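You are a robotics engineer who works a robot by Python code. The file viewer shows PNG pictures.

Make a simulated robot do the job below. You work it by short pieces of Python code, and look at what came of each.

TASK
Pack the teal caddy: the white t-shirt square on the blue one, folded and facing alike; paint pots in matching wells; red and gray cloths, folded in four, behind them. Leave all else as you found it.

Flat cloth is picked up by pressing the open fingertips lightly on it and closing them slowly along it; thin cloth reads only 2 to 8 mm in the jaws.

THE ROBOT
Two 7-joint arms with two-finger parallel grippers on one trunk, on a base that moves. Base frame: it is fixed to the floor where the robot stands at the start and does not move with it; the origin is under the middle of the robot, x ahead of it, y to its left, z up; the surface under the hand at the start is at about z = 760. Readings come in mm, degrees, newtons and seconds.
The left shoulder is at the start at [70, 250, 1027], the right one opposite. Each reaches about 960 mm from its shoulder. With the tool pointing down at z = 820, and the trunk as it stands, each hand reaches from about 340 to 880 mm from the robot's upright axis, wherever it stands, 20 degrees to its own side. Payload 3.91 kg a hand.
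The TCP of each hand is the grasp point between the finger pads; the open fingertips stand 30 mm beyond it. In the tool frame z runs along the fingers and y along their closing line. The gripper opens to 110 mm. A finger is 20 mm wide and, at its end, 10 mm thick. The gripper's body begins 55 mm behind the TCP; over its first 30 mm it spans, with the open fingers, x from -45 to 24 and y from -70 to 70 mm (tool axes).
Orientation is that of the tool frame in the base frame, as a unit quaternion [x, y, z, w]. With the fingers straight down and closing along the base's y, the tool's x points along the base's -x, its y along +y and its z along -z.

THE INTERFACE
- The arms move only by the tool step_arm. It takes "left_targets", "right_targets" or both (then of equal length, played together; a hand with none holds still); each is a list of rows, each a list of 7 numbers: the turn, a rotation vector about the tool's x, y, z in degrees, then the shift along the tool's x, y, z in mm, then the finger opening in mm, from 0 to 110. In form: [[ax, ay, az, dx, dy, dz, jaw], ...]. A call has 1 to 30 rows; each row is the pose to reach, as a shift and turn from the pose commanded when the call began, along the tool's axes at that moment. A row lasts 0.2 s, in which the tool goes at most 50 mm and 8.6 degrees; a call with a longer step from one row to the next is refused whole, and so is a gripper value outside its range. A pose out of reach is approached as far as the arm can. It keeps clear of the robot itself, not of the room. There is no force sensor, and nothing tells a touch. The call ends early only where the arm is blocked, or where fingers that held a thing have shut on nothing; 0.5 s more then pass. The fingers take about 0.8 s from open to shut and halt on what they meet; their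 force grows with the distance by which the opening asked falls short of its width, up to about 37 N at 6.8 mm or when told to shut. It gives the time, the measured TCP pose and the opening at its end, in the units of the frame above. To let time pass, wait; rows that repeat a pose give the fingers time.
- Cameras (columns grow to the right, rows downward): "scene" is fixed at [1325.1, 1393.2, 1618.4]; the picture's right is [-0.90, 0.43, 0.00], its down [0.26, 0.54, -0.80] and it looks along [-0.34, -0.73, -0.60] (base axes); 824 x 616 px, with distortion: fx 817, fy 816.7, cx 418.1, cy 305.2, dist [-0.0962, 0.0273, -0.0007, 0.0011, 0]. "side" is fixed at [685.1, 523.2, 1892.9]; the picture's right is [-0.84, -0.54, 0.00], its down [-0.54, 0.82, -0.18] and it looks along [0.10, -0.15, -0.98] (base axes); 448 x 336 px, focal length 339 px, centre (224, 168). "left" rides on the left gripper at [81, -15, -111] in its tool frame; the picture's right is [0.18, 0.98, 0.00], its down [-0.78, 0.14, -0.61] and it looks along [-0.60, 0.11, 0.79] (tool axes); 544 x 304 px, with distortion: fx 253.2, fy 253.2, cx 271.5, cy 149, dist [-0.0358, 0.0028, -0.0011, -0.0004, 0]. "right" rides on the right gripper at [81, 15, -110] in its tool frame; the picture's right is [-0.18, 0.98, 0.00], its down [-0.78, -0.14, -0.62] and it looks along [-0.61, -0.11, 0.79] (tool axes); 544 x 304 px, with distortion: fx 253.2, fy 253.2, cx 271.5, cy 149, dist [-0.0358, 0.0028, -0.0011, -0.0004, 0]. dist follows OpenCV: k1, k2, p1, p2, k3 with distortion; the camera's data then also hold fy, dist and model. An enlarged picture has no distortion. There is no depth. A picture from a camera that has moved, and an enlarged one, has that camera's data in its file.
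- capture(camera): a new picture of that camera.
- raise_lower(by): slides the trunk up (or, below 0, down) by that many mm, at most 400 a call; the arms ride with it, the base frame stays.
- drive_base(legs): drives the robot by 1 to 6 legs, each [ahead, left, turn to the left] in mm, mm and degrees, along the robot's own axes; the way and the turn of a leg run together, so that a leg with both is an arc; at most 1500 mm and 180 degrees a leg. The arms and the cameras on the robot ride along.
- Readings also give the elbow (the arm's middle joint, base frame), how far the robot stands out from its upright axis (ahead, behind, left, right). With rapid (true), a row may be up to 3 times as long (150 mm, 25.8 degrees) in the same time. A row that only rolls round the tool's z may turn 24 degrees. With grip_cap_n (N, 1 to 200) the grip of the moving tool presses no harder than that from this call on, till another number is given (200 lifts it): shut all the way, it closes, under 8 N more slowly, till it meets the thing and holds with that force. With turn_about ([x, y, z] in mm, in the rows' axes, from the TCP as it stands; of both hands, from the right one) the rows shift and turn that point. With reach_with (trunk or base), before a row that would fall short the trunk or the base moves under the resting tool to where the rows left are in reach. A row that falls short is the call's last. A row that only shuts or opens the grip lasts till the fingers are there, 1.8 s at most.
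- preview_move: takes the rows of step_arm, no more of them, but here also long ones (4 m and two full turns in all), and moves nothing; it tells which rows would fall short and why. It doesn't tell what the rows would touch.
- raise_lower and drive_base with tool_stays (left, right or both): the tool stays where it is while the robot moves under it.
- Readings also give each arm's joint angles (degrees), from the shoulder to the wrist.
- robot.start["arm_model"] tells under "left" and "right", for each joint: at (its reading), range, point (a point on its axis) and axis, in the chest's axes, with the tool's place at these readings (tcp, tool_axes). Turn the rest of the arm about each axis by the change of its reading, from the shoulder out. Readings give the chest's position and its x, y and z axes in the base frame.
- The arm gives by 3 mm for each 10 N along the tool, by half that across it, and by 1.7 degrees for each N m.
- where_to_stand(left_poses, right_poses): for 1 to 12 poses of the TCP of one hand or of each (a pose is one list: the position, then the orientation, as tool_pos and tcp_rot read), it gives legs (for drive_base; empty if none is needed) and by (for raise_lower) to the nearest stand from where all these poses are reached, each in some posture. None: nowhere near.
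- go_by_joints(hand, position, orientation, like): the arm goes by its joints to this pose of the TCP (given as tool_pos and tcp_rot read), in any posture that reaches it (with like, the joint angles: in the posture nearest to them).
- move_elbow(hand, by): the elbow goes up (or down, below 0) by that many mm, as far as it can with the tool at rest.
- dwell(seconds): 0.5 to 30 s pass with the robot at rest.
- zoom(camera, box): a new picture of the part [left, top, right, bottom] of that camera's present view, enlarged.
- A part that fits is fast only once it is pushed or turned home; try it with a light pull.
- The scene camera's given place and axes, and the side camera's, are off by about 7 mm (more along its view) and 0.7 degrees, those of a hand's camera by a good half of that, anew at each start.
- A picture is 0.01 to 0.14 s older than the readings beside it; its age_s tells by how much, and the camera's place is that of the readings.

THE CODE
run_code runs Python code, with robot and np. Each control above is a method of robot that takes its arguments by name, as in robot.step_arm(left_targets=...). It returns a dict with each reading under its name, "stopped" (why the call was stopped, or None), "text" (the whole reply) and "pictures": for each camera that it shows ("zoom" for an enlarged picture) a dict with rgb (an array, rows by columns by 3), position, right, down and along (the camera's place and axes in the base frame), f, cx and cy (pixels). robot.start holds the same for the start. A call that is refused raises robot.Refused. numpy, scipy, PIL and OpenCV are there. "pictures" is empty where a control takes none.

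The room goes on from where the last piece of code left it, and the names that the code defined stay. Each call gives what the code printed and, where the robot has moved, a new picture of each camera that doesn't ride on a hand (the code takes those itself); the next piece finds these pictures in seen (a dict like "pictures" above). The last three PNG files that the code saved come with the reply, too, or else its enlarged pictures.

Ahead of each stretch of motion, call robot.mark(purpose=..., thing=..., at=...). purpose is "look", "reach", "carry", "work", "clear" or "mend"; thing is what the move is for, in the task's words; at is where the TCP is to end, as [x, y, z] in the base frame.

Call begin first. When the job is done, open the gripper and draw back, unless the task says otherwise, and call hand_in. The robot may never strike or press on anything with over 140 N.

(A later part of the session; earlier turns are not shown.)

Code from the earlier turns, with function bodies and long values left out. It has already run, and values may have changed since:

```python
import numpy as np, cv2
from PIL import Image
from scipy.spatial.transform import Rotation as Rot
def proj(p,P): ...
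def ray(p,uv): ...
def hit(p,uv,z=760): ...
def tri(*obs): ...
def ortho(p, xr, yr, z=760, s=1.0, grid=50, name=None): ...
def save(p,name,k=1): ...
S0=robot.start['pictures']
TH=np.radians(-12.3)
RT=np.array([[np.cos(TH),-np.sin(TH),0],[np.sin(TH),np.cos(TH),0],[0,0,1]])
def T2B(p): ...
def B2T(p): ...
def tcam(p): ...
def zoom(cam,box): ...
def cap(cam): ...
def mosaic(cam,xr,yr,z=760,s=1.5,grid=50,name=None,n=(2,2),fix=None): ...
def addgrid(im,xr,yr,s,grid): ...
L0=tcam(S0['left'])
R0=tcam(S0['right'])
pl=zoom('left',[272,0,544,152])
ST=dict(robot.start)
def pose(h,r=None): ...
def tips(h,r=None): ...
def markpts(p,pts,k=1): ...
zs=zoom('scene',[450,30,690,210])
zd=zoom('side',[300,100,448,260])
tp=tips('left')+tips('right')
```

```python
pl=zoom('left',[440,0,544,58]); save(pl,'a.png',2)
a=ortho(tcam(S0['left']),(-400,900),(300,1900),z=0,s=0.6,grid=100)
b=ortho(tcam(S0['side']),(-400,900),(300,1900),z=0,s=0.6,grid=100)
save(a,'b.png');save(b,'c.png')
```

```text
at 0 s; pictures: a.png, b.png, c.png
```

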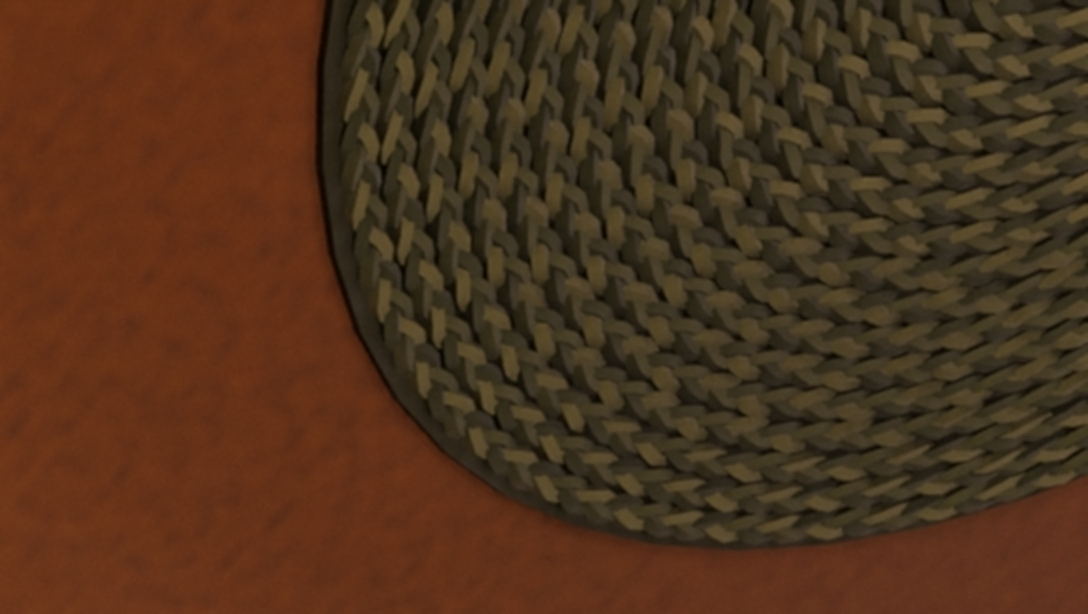

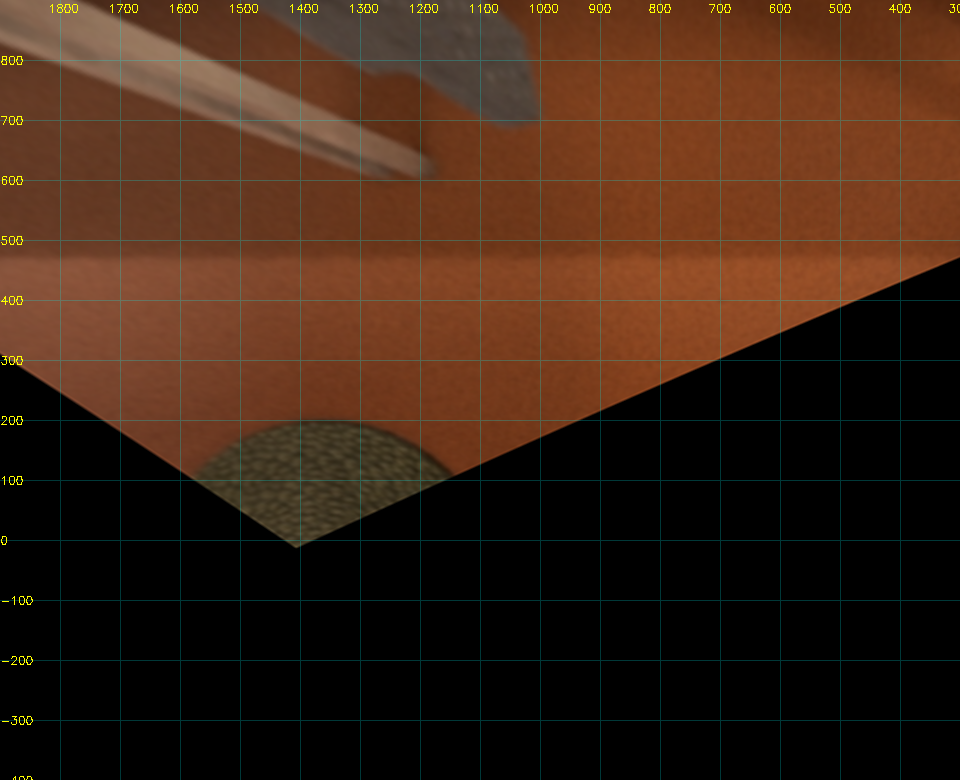

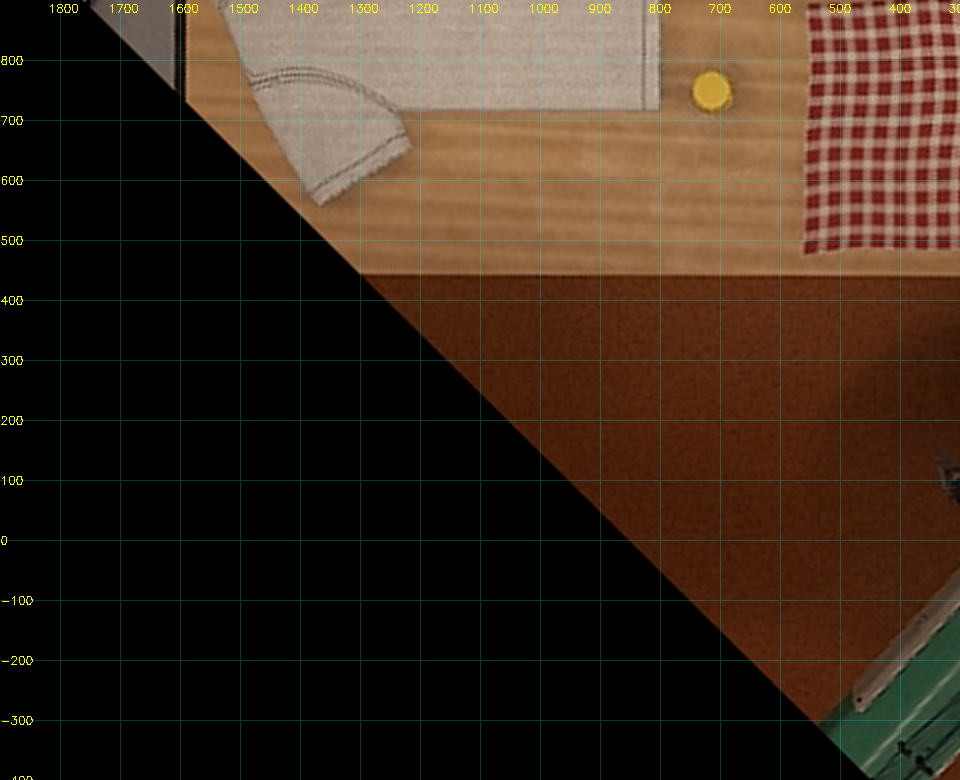

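```python
from scipy.optimize import least_squares
S0T={k:tcam(v) for k,v in S0.items()}
def applyfix(p,c):
    # c: rotvec(deg) and shift (mm) in the camera's own axes
    A=np.stack([p['right'],p['down'],p['along']],1)
    U,_,Vt=np.linalg.svd(A);A=U@Vt
    A2=A@Rot.from_rotvec(np.radians(c[:3])).as_matrix()
    q=dict(p);q['position']=p['position']+A@c[3:]
    q['right'],q['down'],q['along']=A2.T
    return q
OBS=[] # (cam, picture, point name, uv, sigma_px)
def ob_o(cam,p,name,a,l,z=760,sg=0.4): OBS.append((cam,p,name,proj(p,[a,l,z]),sg))
def o15(px,py,x1=1150,y1=700): return x1-py/1.5,y1-px/1.5
for nm,pp in dict(gnl=(564,961),gnr=(939,975),gfr=(957,598),gfl=(581,583),rnl=(150,965),rnr=(524,966),rfl=(156,590),rfr=(528,589),tc=(974,998),cb=(147,554),
                  wC=(250,244),wS=(828,250)).items():
    if nm not in('wC','wS'): ob_o('side',S0T['side'],nm,*o15(*pp))
for nm,pp in dict(gnl=(582,982),gnr=(962,997),gfr=(979,613),gfl=(598,597),rnl=(159,986),rnr=(540,986),rfl=(165,604),rfr=(542,604),tc=(986,1014),cb=(150,566)).items():
    ob_o('scene',S0T['scene'],nm,*o15(*pp),sg=0.7)
for nm,pp in dict(gnl=(540,502),gnr=(921,517),gfr=(938,136),rnr=(501,511),rfl=(120,120),tc=(959,542)).items():
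    ob_o('right',S0T['right'],nm,*o15(*pp,x1=850),sg=0.7)
for nm,pp in dict(rnl=(149,502),rnr=(524,503)).items():
    ob_o('left',S0T['left'],nm,*o15(*pp,x1=850),sg=0.7)
for nm,p1,p2 in [('s_pitN',(446,751),(446,767)),('s_pitF',(449,248),(446,257)),('s_slF',(469,197),(472,203)),('s_slN',(467,802),(473,827))]:
    ob_o('side',S0T['side'],nm,*o15(*p1,y1=1300)); ob_o('scene',S0T['scene'],nm,*o15(*p2,y1=1300),sg=1.0)
PRI={} # name -> (xyz, sigma)
def tipc(h,r=None):
    r=r or ST
    p,R=pose(h,r); w=r[h+'_grip_width']/2
    return [p+R@np.array([0,s*(w+5),30]) for s in (-1,1)]
for nm,P,uv in zip(['t0','t1','t2','t3'],tipc('left')+tipc('right'),[(504,440),(639,533),(101,199),(196,265)]):
    PRI[nm]=(P,3.0); OBS.append(('scene',zs,nm,np.array(uv,float),2.0))
ONT={n:(3,1.5) for n in 'gnl gnr gfr gfl rnl rnr rfl rfr'.split()}; ONT.update(tc=(0,0.5),cb=(0,0.7),s_pitN=(4,2),s_pitF=(4,2),s_slF=(4,2),s_slN=(4,2))
CAMS=['scene','side','left','right']; FIX={c:np.zeros(6) for c in CAMS}
ZT=[760,6]
def BA(verbose=True):
    names=sorted({o[2] for o in OBS}); idx={n:i for i,n in enumerate(names)}
    X0=[]
    for n in names:
        if n in PRI: X0.append(PRI[n][0])
        else:
            oo=[o for o in OBS if o[2]==n]
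            X0.append(hit(oo[0][1],oo[0][3],763) if n in ONT or len(oo)<2 else tri(*[(o[1],o[3]) for o in oo])[0])
    x0=np.r_[np.zeros(24),760,np.ravel(X0)]
    def res(x):
        r=[];X=x[25:].reshape(-1,3)
        for i,c in enumerate(CAMS):
            k=1 if i<2 else 0.6
            r+=list(x[6*i:6*i+3]/(0.45*k))+list(x[6*i+3:6*i+6]/(np.array([4,4,7])*k))
        r.append((x[24]-ZT[0])/ZT[1])
        for cam,p,n,uv,sg in OBS:
            i=CAMS.index(cam); r+=list((proj(applyfix(p,x[6*i:6*i+6]),X[idx[n]])-uv)/sg)
        for n,(P,sg) in PRI.items():
            if n in idx: r+=list((X[idx[n]]-P)/sg)
        for n,(h,sg) in ONT.items():
            if n in idx: r.append((X[idx[n],2]-x[24]-h)/sg)
        return np.array(r)
    s=least_squares(res,x0,loss='soft_l1',f_scale=2)
    for i,c in enumerate(CAMS): FIX[c]=s.x[6*i:6*i+6]
    C=np.linalg.inv(s.jac.T@s.jac)
    PT={n:s.x[25+3*i:28+3*i].round(1) for n,i in idx.items()}
    if verbose:
        print({c:FIX[c].round(2) for c in CAMS},'zt',s.x[24].round(1),'+-',np.sqrt(C[24,24]).round(1),'cost',s.cost,'n',len(s.fun))
        print(PT)
    return PT
PT=BA()
```

```text
{'scene': array([-0.13, -0.22,  0.  , -2.62,  2.06,  8.76]), 'side': array([-0.12, -0.33, -0.15,  0.78, -0.2 , -1.59]), 'left': array([-0.  ,  0.36, -0.02,  4.04, -0.04, -1.75]), 'right': array([ 0.  , -0.18, -0.26, -1.69,  0.07,  1.53])} zt 762.4 +- 2.0 cost 11.650234476273369 n 131
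{'cb': array([782.6, 608.3, 762.4]), 'gfl': array([763.9, 320. , 765.6]), 'gfr': array([754.2,  71.9, 765.6]), 'gnl': array([513.1, 330.9, 765.9]), 'gnr': array([504.3,  83.1, 765.8]), 'rfl': array([758.7, 602.2, 765.6]), 'rfr': array([759.4, 355.4, 765.3]), 'rnl': array([508.7, 605. , 764.9]), 'rnr': array([508.4, 357.1, 765. ]), 's_pitF': array([ 984.7, 1007.4,  765.7]), 's_pitN': array([ 650.1, 1007.6,  765.9]), 's_slF': array([1019.2,  992.9,  767.1]), 's_slN': array([614.4, 992.6, 768.4]), 't0': array([366.7, 378.3, 931.2]), 't1': array([340.8, 495.2, 931.2]), 't2': array([503.9,  46.8, 955. ]), 't3': array([478.5, 163.9, 956.1]), 'tc': array([489.2,  57.9, 762.3])}
at 0 s; pictures: none, as the robot has not moved
```

```python
def fx(cam,p):
    q=applyfix(p,FIX[cam]); q['raw']=p; q['cam']=cam; return q
def zoom(cam,box):
    return fx(cam,tcam(robot.zoom(camera=cam,box=[int(b) for b in box])['pictures']['zoom']))
def cap(cam):
    return fx(cam,tcam(robot.capture(camera=cam)['pictures'][cam]))
SD=fx('side',S0T['side']); SC=fx('scene',S0T['scene'])
def t2(ps,pc,y1=700):
    u1=proj(S0T['side'],[*o15(*ps,y1=y1),760]); u2=proj(S0T['scene'],[*o15(*pc,y1=y1),760])
    return tri((SD,u1),(SC,u2))
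for n,a,b in [('wr',(617,486),(681,518)),('wy',(712,486),(777,518)),('wg',(807,486),(875,518)),('wb',(902,486),(972,518)),
   ('caddy top far-left',(150,87),(246,123)),('div far',(554,97),(661,134)),('div near',(554,533),(661,577)),('blue collarL',(269,167),(305,184)),('blue collarR',(420,167),(459,185)),
   ('blue star',(337,304),(382,327)),('blue star2',(331,476),(381,504)),('C',(667,244),(693,259)),('blk',(966,435),(1037,465)),('ypot',(13,718),(132,782)),('bpot',(23,139),(140,184))]:
    print(n,t2(a,b))
for n,a,b in [('gpot',(496,90),(599,133)),('rpot',(701,119),(811,163))]: print(n,t2(a,b,1300))
m=mosaic('side',(450,1150),(600,1300),z=766,s=1.5,name='a.png',n=(3,3))
m=mosaic('side',(750,1120),(330,650),z=795,s=3,grid=20,name='b.png',n=(2,2))
p=zoom('scene',[215,340,315,415]); save(p,'c.png')
```

```text
wr (array([821.7, 304.7, 790.1]), [array([0. , 0.1]), array([-0.2, -0.1])])
wy (array([821.8, 243. , 789.7]), [array([0.1, 0.1]), array([-0.2, -0.1])])
wg (array([822. , 181.6, 790.1]), [array([0. , 0.1]), array([-0.2, -0.1])])
wb (array([822.2, 120.1, 790.1]), [array([0. , 0.1]), array([-0.2, -0.1])])
caddy top far-left (array([1070. ,  609.6,  812.6]), [array([0. , 0.1]), array([-0.2, -0.1])])
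div far (array([1064.1,  352.4,  812.2]), [array([0.1, 0.1]), array([-0.2, -0.1])])
div near (array([788.2, 350.4, 810. ]), [array([-0.1, -0.3]), array([0.5, 0.2])])
blue collarL (array([1033.4,  529.8,  779.8]), [array([0., 0.]), array([-0., -0.])])
blue collarR (array([1033.2,  430.9,  780.1]), [array([0. , 0.1]), array([-0.1, -0. ])])
blue star (array([941.9, 485.6, 783.8]), [array([0. , 0.1]), array([-0.1, -0.1])])
blue star2 (array([828.9, 489.5, 786. ]), [array([0. , 0.1]), array([-0.1, -0. ])])
C (array([986.1, 266.2, 771.4]), [array([0. , 0.1]), array([-0.2, -0.1])])
blk (array([855.8,  78.5, 789.8]), [array([0., 0.]), array([-0., -0.])])
ypot (array([666.8, 694.8, 824.6]), [array([-0., -0.]), array([0.1, 0. ])])
bpot (array([1031.4,  689.9,  824.8]), [array([0. , 0.1]), array([-0.1, -0. ])])
gpot (array([1061.6,  959.3,  825.6]), [array([0., 0.]), array([-0.1, -0. ])])
rpot (array([1043.7,  829.9,  825.3]), [array([0., 0.]), array([-0.1, -0. ])])
at 0 s; pictures: a.png, b.png, c.png
```

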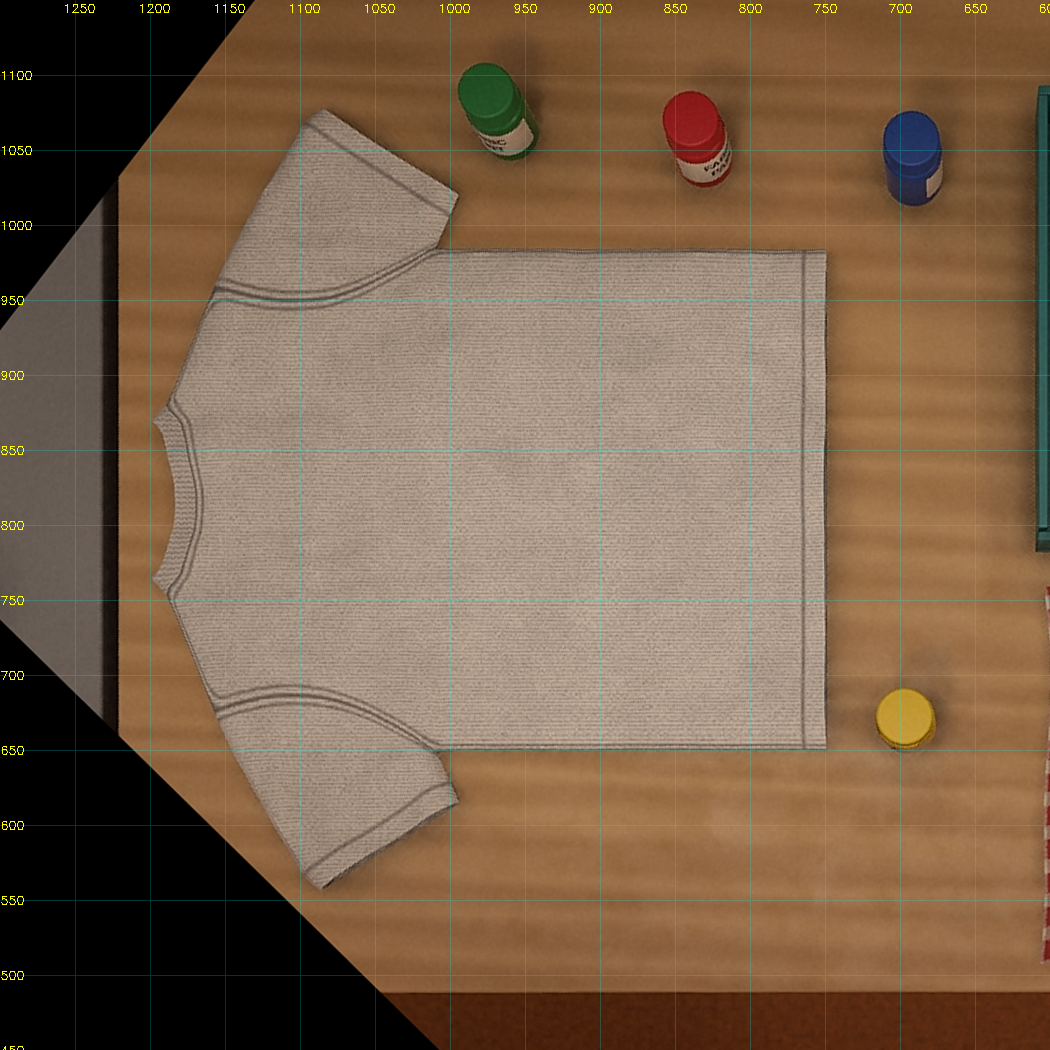

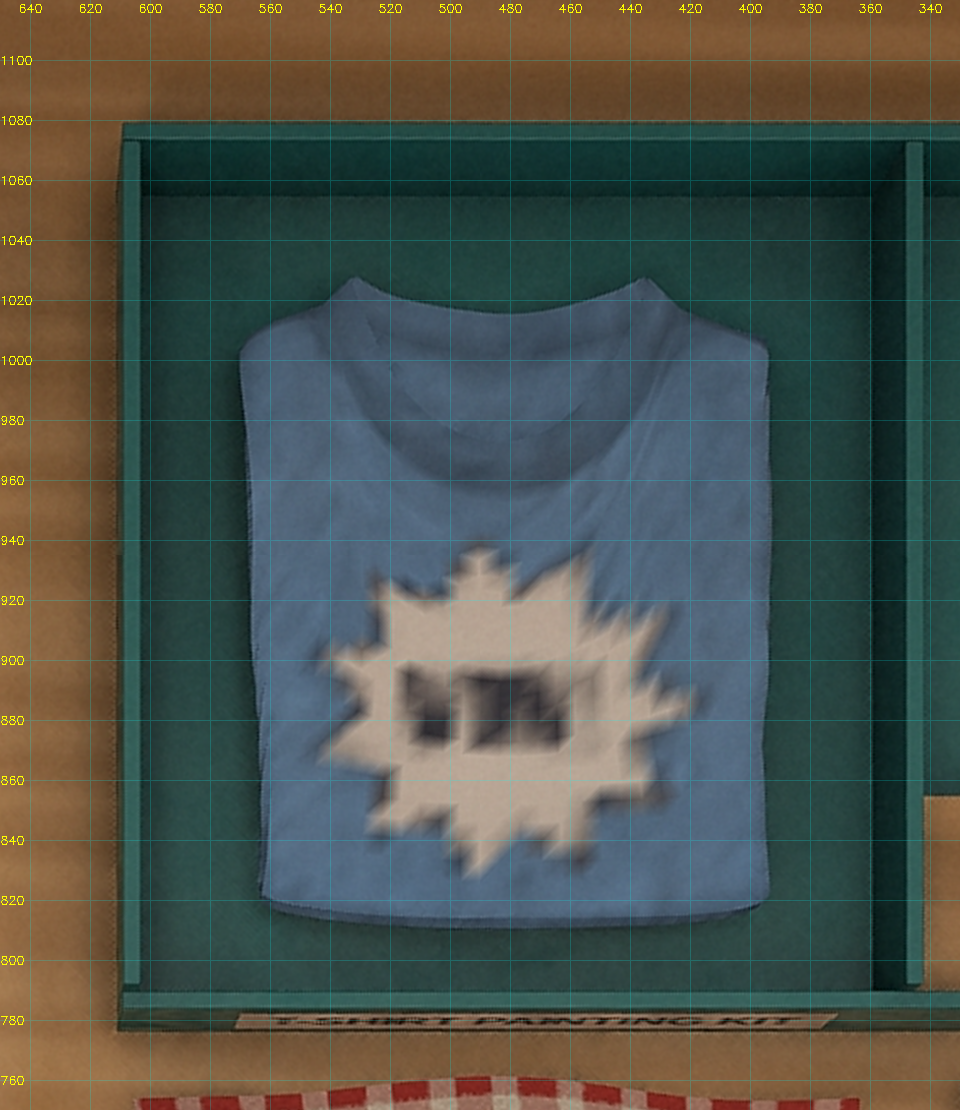

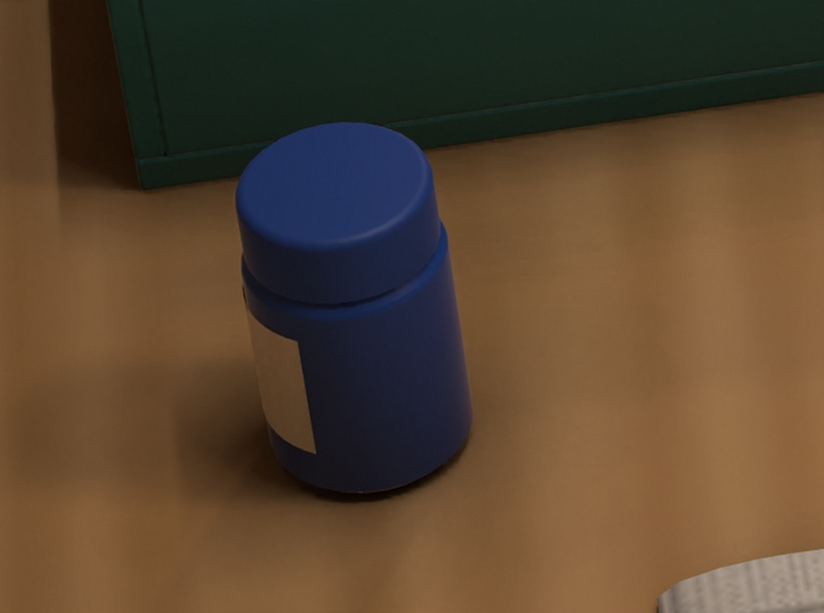

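```python
from scipy.spatial.transform import Slerp
from scipy.interpolate import PchipInterpolator
RD=np.diag([-1.,1,-1])
def ori(yaw=0,ta=0,tl=0):
    # yaw about z (deg, table frame); then the hand's body leans toward +a by ta and toward +l by tl
    v=np.radians([-tl,ta,0.])
    return Rot.from_rotvec(v).as_matrix()@Rot.from_euler('z',yaw,degrees=True).as_matrix()@RD
def quatB(R): return list(Rot.from_matrix(RT@R).as_quat())
def tcp_of(tip,R): return np.asarray(tip,float)-R@np.array([0,0,30.])
def posB(tip,R): return list(T2B(tcp_of(tip,R)))+quatB(R)
Ls=[posB([1060,1085,762],ori()),posB([780,1085,790],ori(0,-35)),posB([575,1085,762],ori()),posB([860,1085,790],ori(0,35))]
Rs=[posB([972,770,762],ori()),posB([850,770,790],ori(0,-35)),posB([662,770,762],ori()),posB([790,770,790],ori(0,35))]
r=robot.where_to_stand(left_poses=Ls,right_poses=Rs); print(r['text'])
AM=robot.start['arm_model']
def FK(h,q):
    m=AM[h]; R=np.eye(3); t=np.zeros(3); pts=[]
    for i in range(7):
        ax=np.array(m['axis'][i]);ax/=np.linalg.norm(ax); p=np.array(m['point'][i])
        pts.append(R@p+t)
        Ri=Rot.from_rotvec(ax*np.radians(q[i]-m['at'][i])).as_matrix()
        t=t+R@(p-Ri@p); R=R@Ri
    return R@np.array(m['tcp'])+t, R@np.array(m['tool_axes']).T, np.array(pts)
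def IK(h,p,R,q0,w=0.02):
    rg=np.array(AM[h]['range']); q0=np.clip(q0,rg[:,0]+1,rg[:,1]-1)
    def f(q):
        pp,RR,_=FK(h,q); mid=rg.mean(1); hw=(rg[:,1]-rg[:,0])/2
        return np.r_[pp-p,Rot.from_matrix(RR@R.T).as_rotvec()*300,w*(q-q0),2*((q-mid)/hw)**6]
    s=least_squares(f,q0,bounds=(rg[:,0],rg[:,1]))
    return s.x.round(0),np.linalg.norm(s.fun[:6]).round(1)
def chk(h,lst,base,q0=None):
    q=np.array(q0 if q0 is not None else ST[h+'_joint angles'])
    for tip,R in lst:
        q,e=IK(h,tcp_of(tip,R)-np.array(base),R,q); print(h,np.round(tip),q,e,'elbow',(FK(h,q)[2][3]+base).round())
for base in ([280,900,1027],[280,900,1180]):
    print(base)
    chk('left',[([1060,1085,762],ori()),([780,1085,790],ori(0,-35)),([575,1085,762],ori()),([860,1085,790],ori(0,35))],base)
    chk('right',[([972,770,762],ori()),([850,770,790],ori(0,-35)),([662,770,762],ori()),([790,770,790],ori(0,35))],base)
```

```text
legs: [[600.0, 450.0, 0.0]]
by: 100.0
[280, 900, 1027]
left [1060 1085  762] [  91.   18. -103.   49.  100.  -81.   30.] 0.0 elbow [ 733. 1254. 1032.]
left [ 780 1085  790] [ 85.  52. -96. 137.  45. -84.  89.] 0.0 elbow [ 607. 1452. 1004.]
left [ 575 1085  762] [ 81.  51. -93. 144.  82. -90.  93.] 30.4 elbow [ 610. 1447.  986.]
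left [ 860 1085  790] [  94.   28. -106.   72.  121. -103.   43.] 0.0 elbow [ 708. 1319. 1049.]
right [972 770 762] [  90.   24.  -97.   74.  -88.   83. -130.] 0.0 elbow [ 720.  504. 1026.]
right [850 770 790] [  89.   40.  -99.  124. -131.   81.  -91.] 0.0 elbow [ 666.  407. 1019.]
right [662 770 762] [ 90.  41. -99. 134. -96.  84. -87.] 0.0 elbow [ 661.  401. 1025.]
right [790 770 790] [  93.   29. -103.   87.  -57.   98. -123.] 0.0 elbow [ 705.  472. 1043.]
[280, 900, 1180]
left [1060 1085  762] [  78.   12. -104.   37.   96.  -71.   25.] 0.0 elbow [ 732. 1213. 1095.]
left [ 780 1085  790] [ 59.  50. -94. 127.  22. -77.  88.] 0.0 elbow [ 580. 1442. 1041.]
left [ 575 1085  762] [ 56.  52. -98. 139.  50. -84.  91.] 0.0 elbow [ 563. 1452. 1033.]
left [ 860 1085  790] [  75.   25.  -96.   63.  105. -100.   39.] 0.0 elbow [ 705. 1300. 1084.]
right [972 770 762] [  77.   21.  -99.   66.  -96.   73. -133.] 0.0 elbow [ 717.  524. 1093.]
right [850 770 790] [  73.   37. -105.  115. -150.   73.  -86.] 0.0 elbow [ 662.  423. 1079.]
right [662 770 762] [  70.   39. -104.  125. -118.   78.  -90.] 0.0 elbow [ 649.  412. 1066.]
right [790 770 790] [  75.   26.  -98.   79.  -73.   94. -128.] 0.0 elbow [ 702.  491. 1083.]
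at 0 s; pictures: scene, side
```

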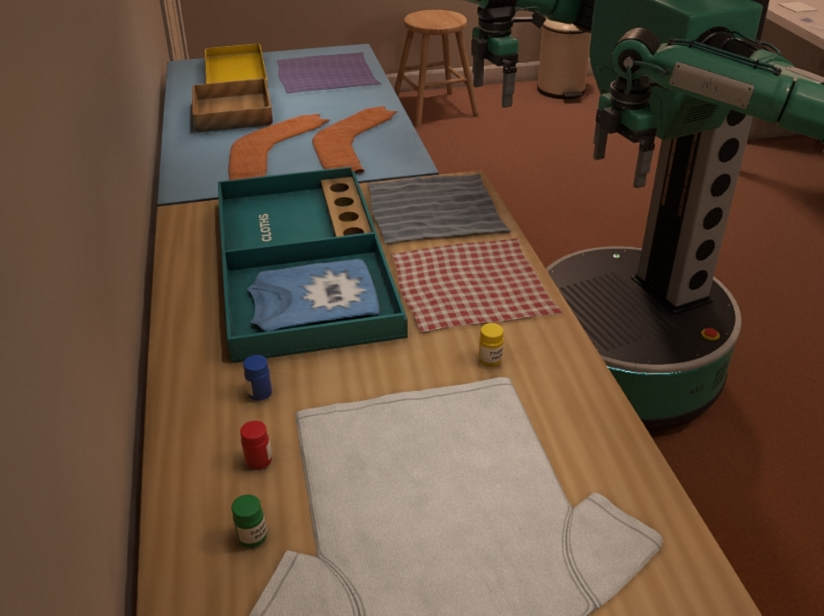

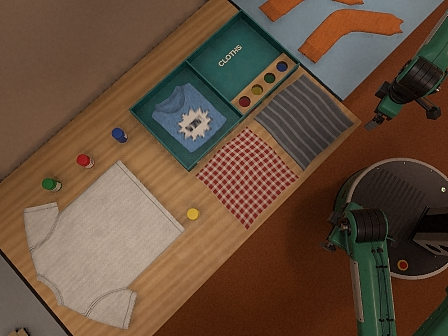

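```python
save(zoom('left',[400,180,544,304]),'a.png',2)
save(zoom('side',[0,230,140,336]),'b.png',2)
save(zoom('right',[450,220,544,304]),'c.png',1)
```

```text
at 0 s; pictures: a.png, b.png, c.png
```

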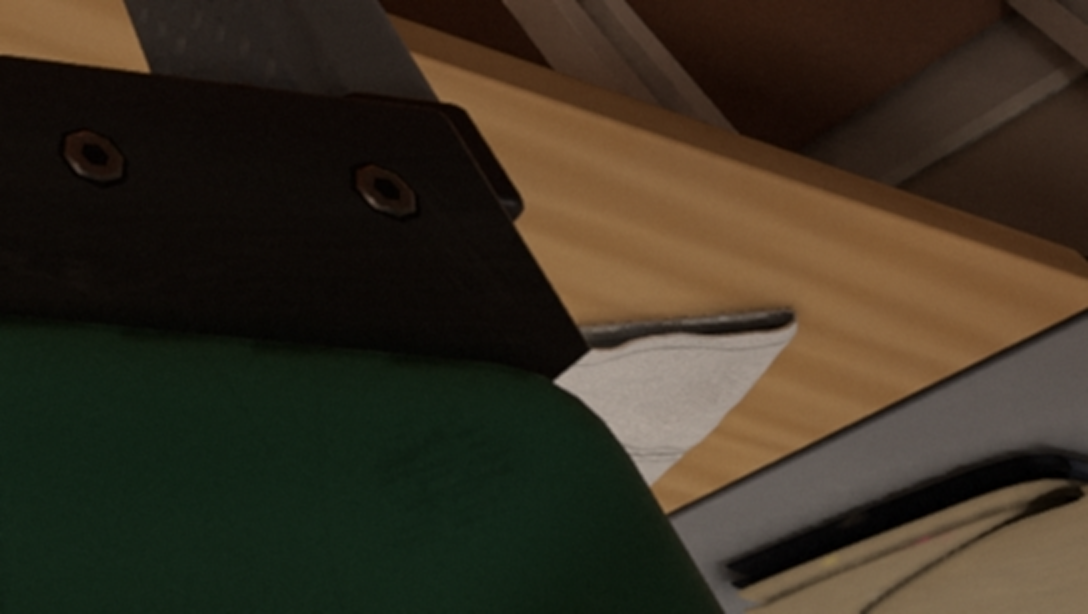

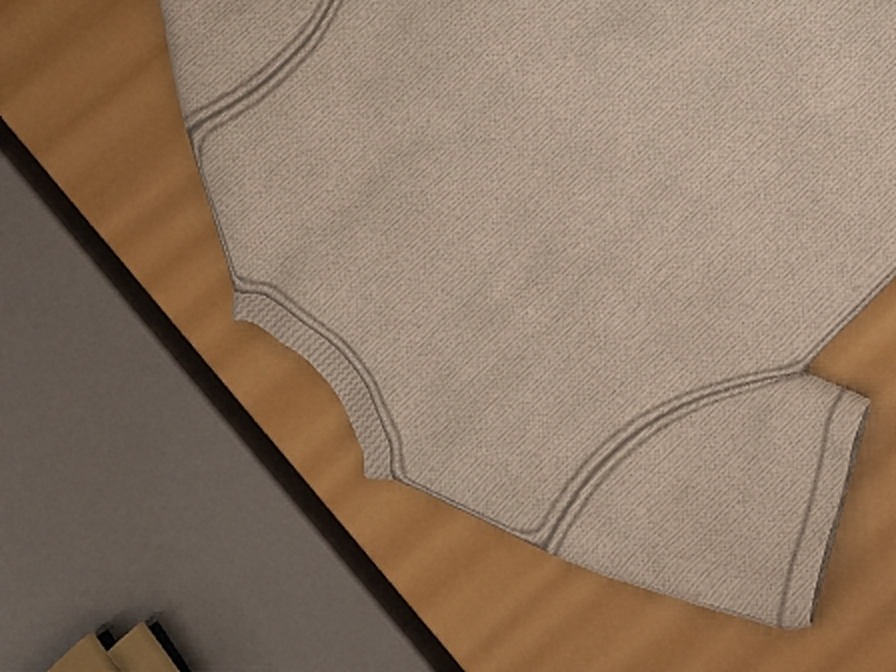

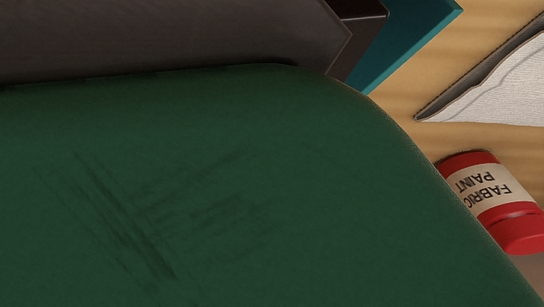

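```python
CMD={};JAW={'left':110.,'right':110.}
def sync(h=None):
    for k in ([h] if h else ['left','right']): CMD[k]=pose(k)
def upd(r):
    for k,v in r.items():
        if k!='pictures': ST[k]=v
    if r.get('stopped'): print('STOPPED',r['stopped'],'|',r['text'])
    return r
def tip(h):
    p,R=pose(h); return p+R@np.array([0,0,30.])
def ctip(h):
    p,R=CMD[h]; return p+R@np.array([0,0,30.])
def status(hs=('left','right')):
    for h in hs:
        p,R=pose(h)
        print(h,'tip',tip(h).round(1),'cmd',ctip(h).round(1),'rot err',np.degrees(Rot.from_matrix(R@CMD[h][1].T).as_rotvec()).round(1),'jaw',ST[h+'_grip_width'],'q',np.round(ST[h+'_joint angles']),'elb',B2T(ST[h+'_elbow']).round())
    x,y,hd=ST['robot x, y, heading']; print('base',B2T([x,y,0])[:2].round(1),round(hd+12.3,1),'chest z',ST['chest position'][2],'t',ST['clock'])
def rows(h,poses):
    p0,R0=CMD[h]; out=[]
    for t,R,j in poses:
        out.append([float(v) for v in np.r_[np.degrees(Rot.from_matrix(R0.T@R).as_rotvec()),R0.T@(tcp_of(t,R)-p0),np.clip(j,0,110)]])
    return out
def play(left=None,right=None,preview=False,**kw):
    P={h:list(v) for h,v in (('left',left),('right',right)) if v is not None}
    n=max(len(v) for v in P.values())
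    for v in P.values(): v+= [v[-1]]*(n-len(v))
    if preview:
        k=int(np.ceil(n/30))
        r=robot.preview_move(**{h+'_targets':rows(h,v[::-1][::k][::-1]) for h,v in P.items()}); print(r['text']); return r
    for i in range(0,n,30):
        r=upd(robot.step_arm(**{h+'_targets':rows(h,v[i:i+30]) for h,v in P.items()},**kw))
        if r.get('stopped'):
            sync(); return r
        for h,v in P.items():
            t,R,j=v[i:i+30][-1]; CMD[h]=(tcp_of(t,R),R); JAW[h]=j
    return r
def cur(h): return (ctip(h),CMD[h][1],JAW[h])
def ease(n,k=0.25):
    t=(np.arange(n)+0.5)/n; v=np.minimum(1,np.minimum(t,1-t)/k+0.15); return np.cumsum(v)/v.sum()
def curve(wps,N=300):
    T=np.array([w[0] for w in wps],float); Rs=Rot.from_matrix(np.array([w[1] for w in wps])); J=np.array([w[2] for w in wps],float)
    d=[max(np.linalg.norm(T[i+1]-T[i]),np.degrees((Rs[i+1]*Rs[i].inv()).magnitude())*5.8,1e-3) for i in range(len(T)-1)]
    s=np.r_[0,np.cumsum(d)]; s/=s[-1]; u=np.linspace(0,1,N)
    return PchipInterpolator(s,T)(u),Slerp(s,Rs)(u),np.interp(u,s,J)
def cost(c):
    T,R,J=c; P=T-R.apply([0,0,30.])
    return np.r_[0,np.cumsum(np.maximum(np.linalg.norm(np.diff(P,axis=0),axis=1),np.degrees((R[1:]*R[:-1].inv()).magnitude())*5.8)+1e-6)]
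def sample(c,n):
    T,R,J=c; L=cost(c); u=np.interp(ease(n)*L[-1],L,np.arange(len(L))); ii=np.arange(len(L))
    TT=np.stack([np.interp(u,ii,T[:,k]) for k in range(3)],1); RR=Slerp(ii,R)(np.clip(u,0,ii[-1])).as_matrix(); JJ=np.interp(u,ii,J)
    return [(TT[i],RR[i],JJ[i]) for i in range(n)]
def nrows(c,v):
    L=cost(c)[-1]; n=1
    while np.max(np.diff(np.r_[0,ease(n)]))*L>v: n+=1
    return n
def plan(left=None,right=None,v=45):
    C={h:curve([cur(h)]+list(w)) for h,w in (('left',left),('right',right)) if w is not None}
    n=max(nrows(c,v) for c in C.values())
    return {h:sample(c,n) for h,c in C.items()}
def go(left=None,right=None,v=45,preview=False,**kw):
    return play(**plan(left,right,v),preview=preview,**kw)
def mark(purpose,thing,t,R=RD):
    robot.mark(purpose=purpose,thing=thing,at=[float(x) for x in T2B(tcp_of(t,R)).round()])
def leg_to(a,l,hd=0):
    x,y,h0=ST['robot x, y, heading']; d=T2B([a,l,0])[:2]-[x,y]; h=np.radians(h0)
    d=np.array([[np.cos(h),np.sin(h)],[-np.sin(h),np.cos(h)]])@d
    th=np.radians(hd-12.3-h0)
    if abs(th)>1e-4:
        V=np.array([[np.sin(th),-(1-np.cos(th))],[1-np.cos(th),np.sin(th)]])/th; d=np.linalg.solve(V,d)
    return [float(d[0]),float(d[1]),float(np.degrees(th))]
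sync()
mark('reach','white t-shirt',[1060,1085,762])
r=upd(robot.raise_lower(by=150))
lg=leg_to(265,890);print(lg)
r=upd(robot.drive_base(legs=[lg])); sync(); status()
cl=cap('left');cr=cap('right'); save(np.vstack([cl['rgb'],cr['rgb']]),'a.png',2)
```

```text
[357.5263931551974, 858.354479048384, -12.100000000000001]
left tip [ 700.  1257.3 1082.1] cmd [ 700.  1257.3 1082.1] rot err [0. 0. 0.] jaw 110.0 q [ 121.   72. -104.  124.  106.  -98.   52.] elb [ 456. 1533. 1245.]
right tip [ 761.7  903.6 1103.5] cmd [ 761.7  903.6 1103.5] rot err [0. 0. 0.] jaw 110.0 q [103.  19. -83. 102. -75.  98. -95.] elb [ 698.  541. 1268.]
base [255.  908.5] -0.6 chest z 1176.5 t 7.9
at 8 s; pictures: scene, side, a.png
```

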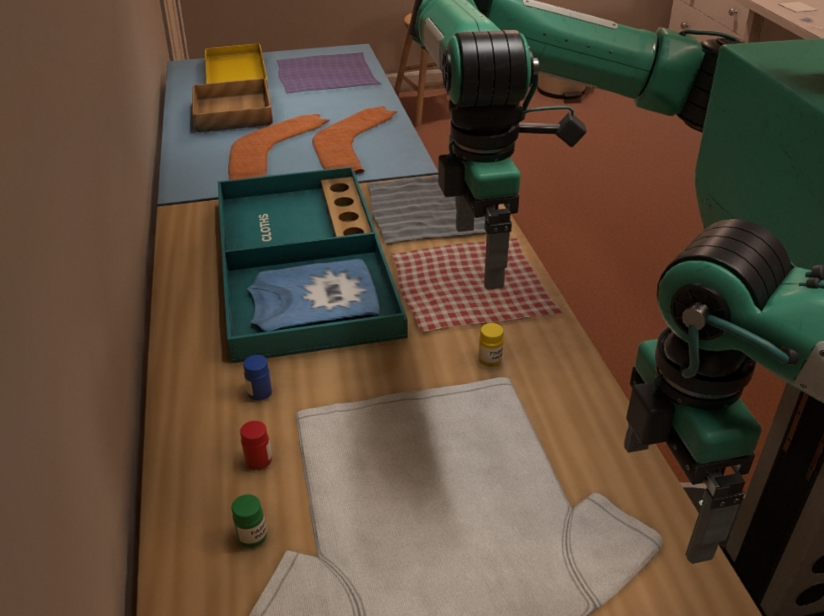

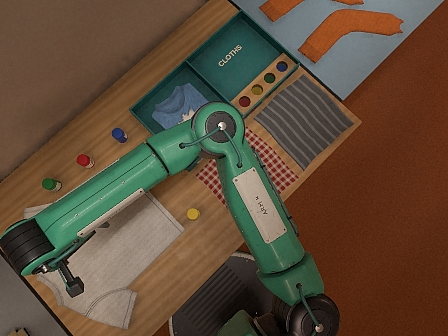

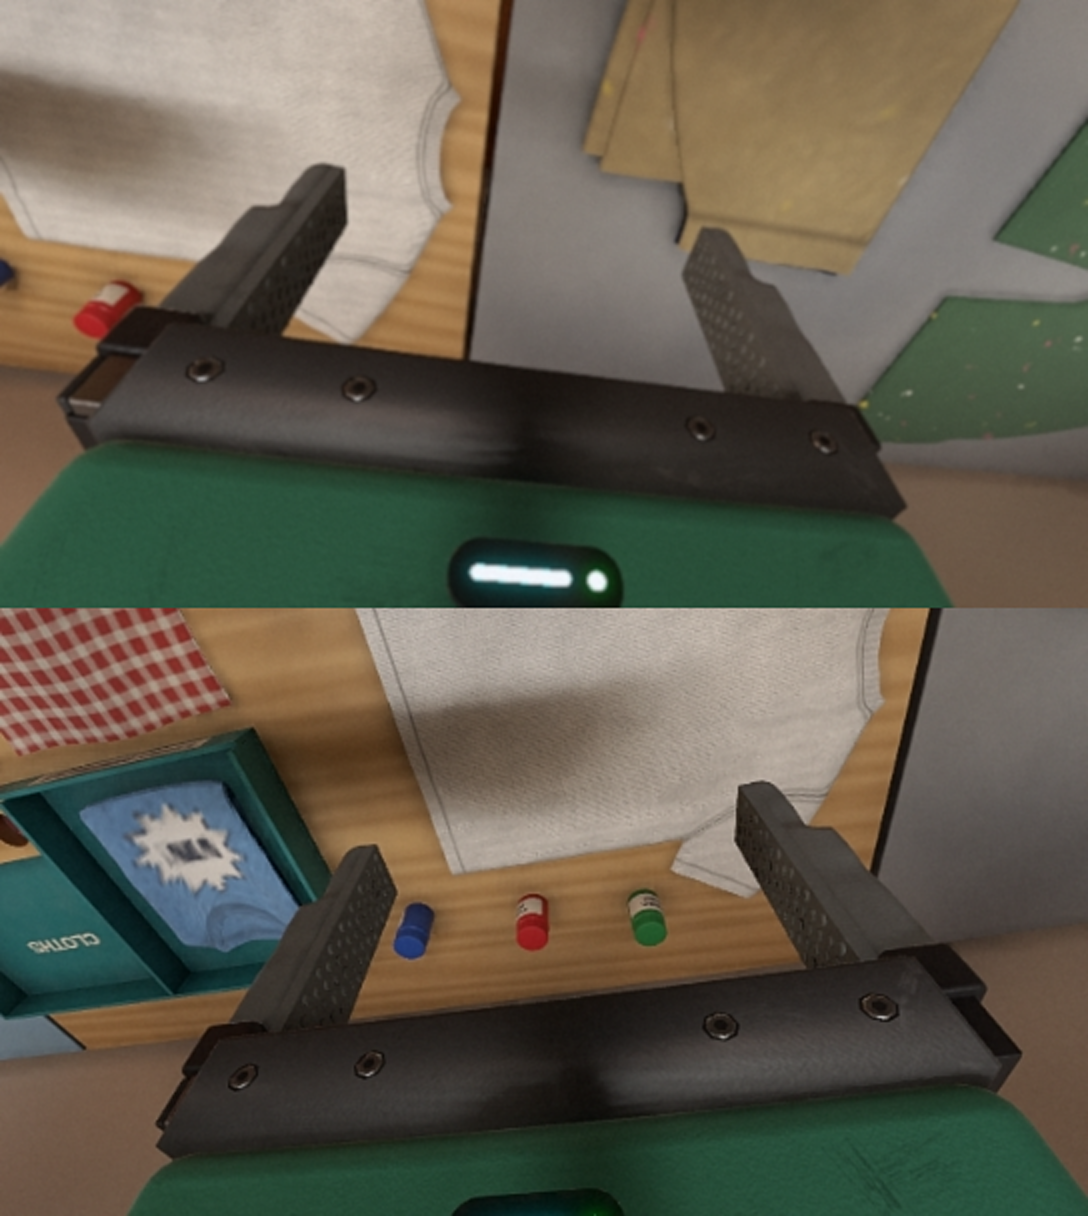

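```python
ortho(cl,(650,1150),(600,1300),z=766,s=1.5,name='a.png')
ortho(cr,(650,1150),(600,1300),z=766,s=1.5,name='b.png')
p=zoom('scene',[440,180,560,300]); save(markpts(p,tipc('right')),'c.png'); print([proj(p,t) for t in tipc('right')])
cl1,cr1=cl,cr
```

```text
[array([233.60730198, 268.8116229 ]), array([377.50503306, 563.12706003])]
at 8 s; pictures: a.png, b.png, c.png
```

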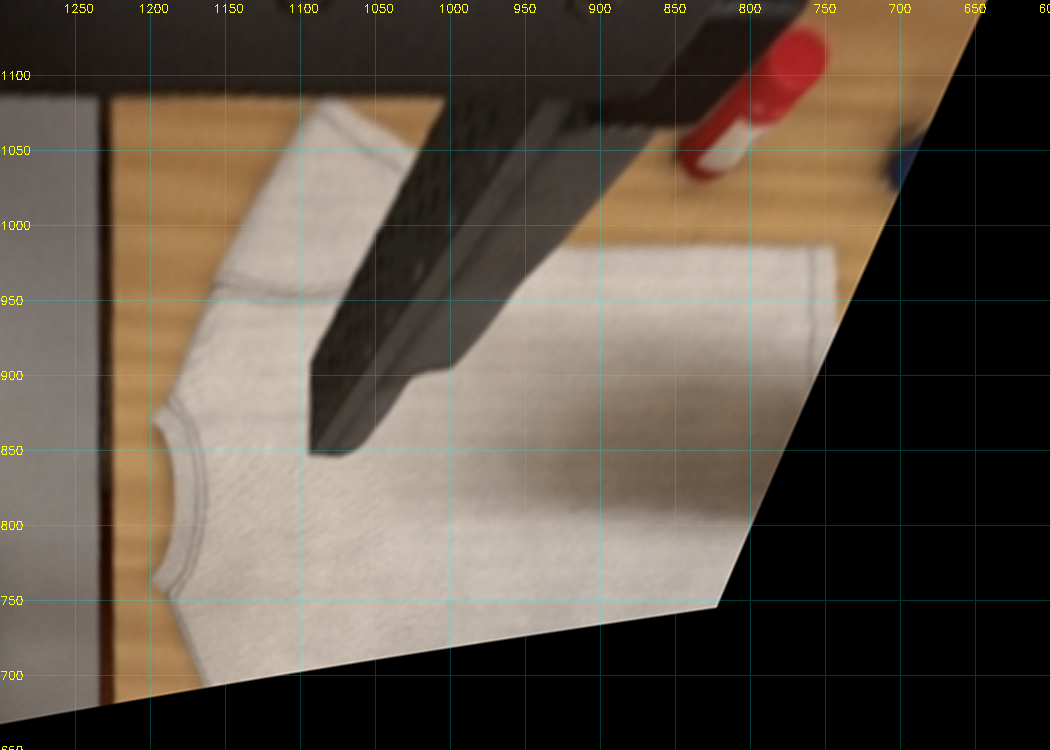

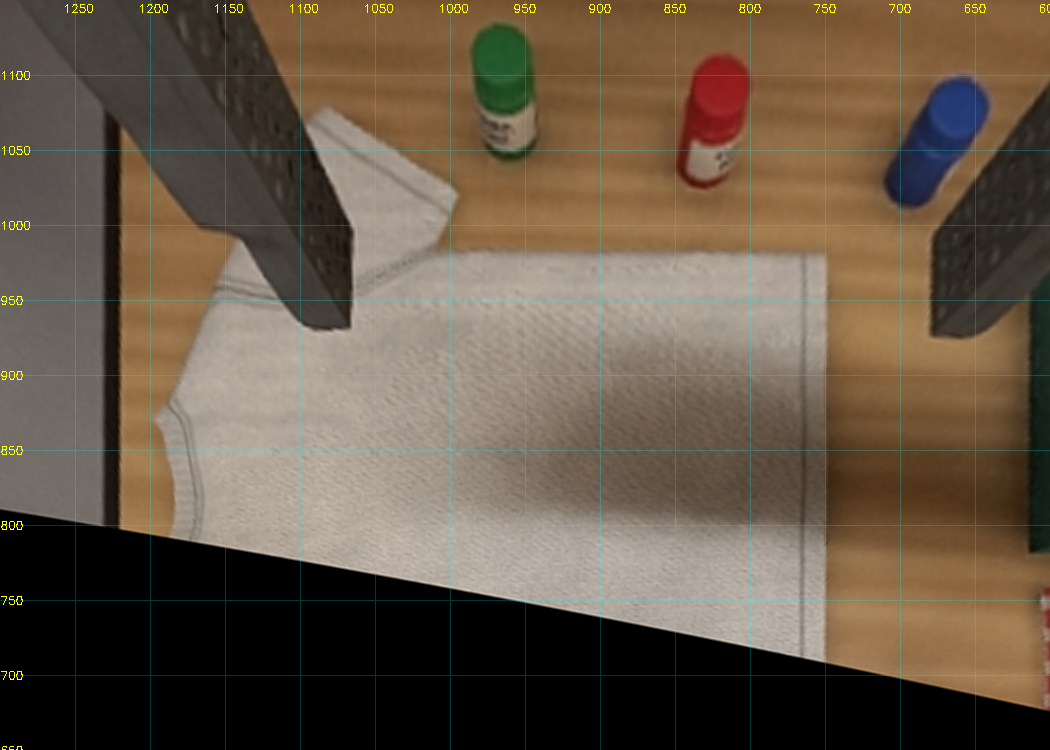

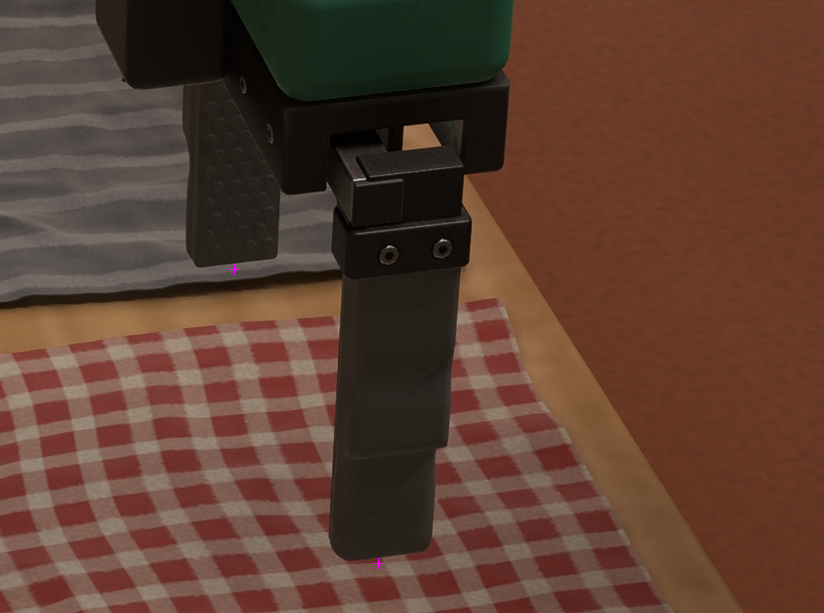

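```python
gL=np.array([1050,1071,762.]); gR=np.array([969,786,762.])
up=lambda p,h: np.array(p,float)+[0,0,h]
P=plan(left=[([1000,1095,880],ori(),60),(up(gL,35),ori(),46)],right=[([945,798,880],ori(),60),(up(gR,35),ori(),48)])
print(len(P['left']))
play(**P,preview=True)
```

```text
14
every row is in reach
at 8 s; pictures: scene, side
```

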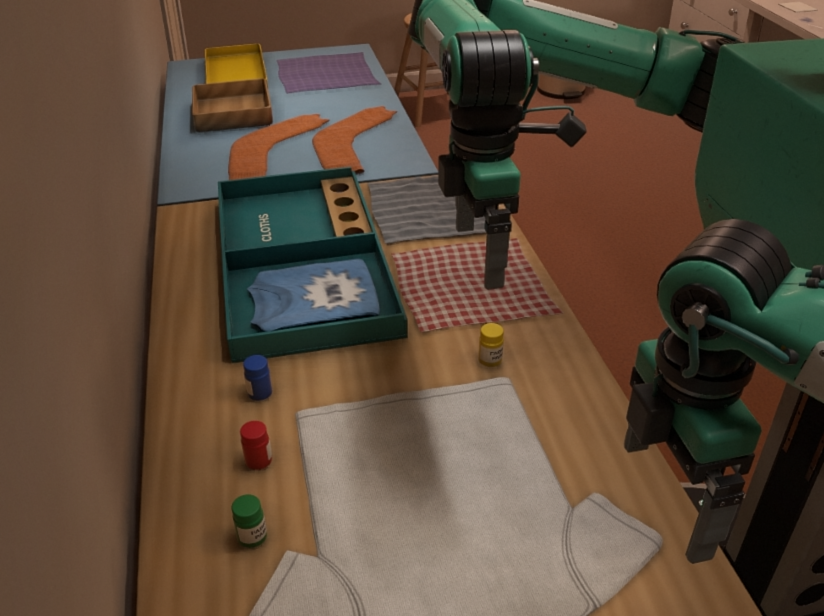

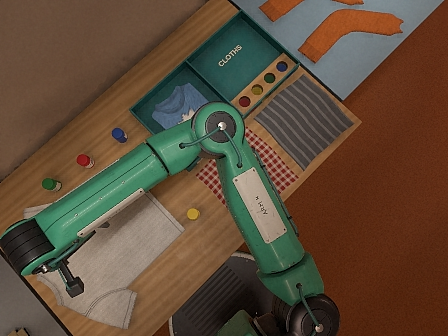

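```python
mark('reach','white t-shirt',gL)
play(**P); status()
def hands(name='a.png',k=2):
    global cl,cr
    cl=cap('left');cr=cap('right'); save(np.vstack([cl['rgb'][::-1,::-1],cr['rgb'][::-1,::-1]]),name,k)
hands()
a=ortho(cl,(940,1110),(970,1170),z=766,s=3,grid=20);b=ortho(cr,(880,1050),(680,880),z=766,s=3,grid=20)
save(np.hstack([a,b]),'b.png')
```

```text
left tip [1049.1 1069.8  798.9] cmd [1050. 1071.  797.] rot err [0.  0.  0.2] jaw 45.1 q [  83.   13. -106.   41.   98.  -73.   29.] elb [ 723. 1224. 1124.]
right tip [967.3 785.3 797.8] cmd [969. 786. 797.] rot err [-0.   0.3 -0.1] jaw 49.0 q [  79.   20.  -95.   66.  -96.   78. -134.] elb [ 700.  537. 1102.]
base [255.  908.5] -0.6 chest z 1176.5 t 12.0
at 12 s; pictures: scene, side, a.png, b.png
```

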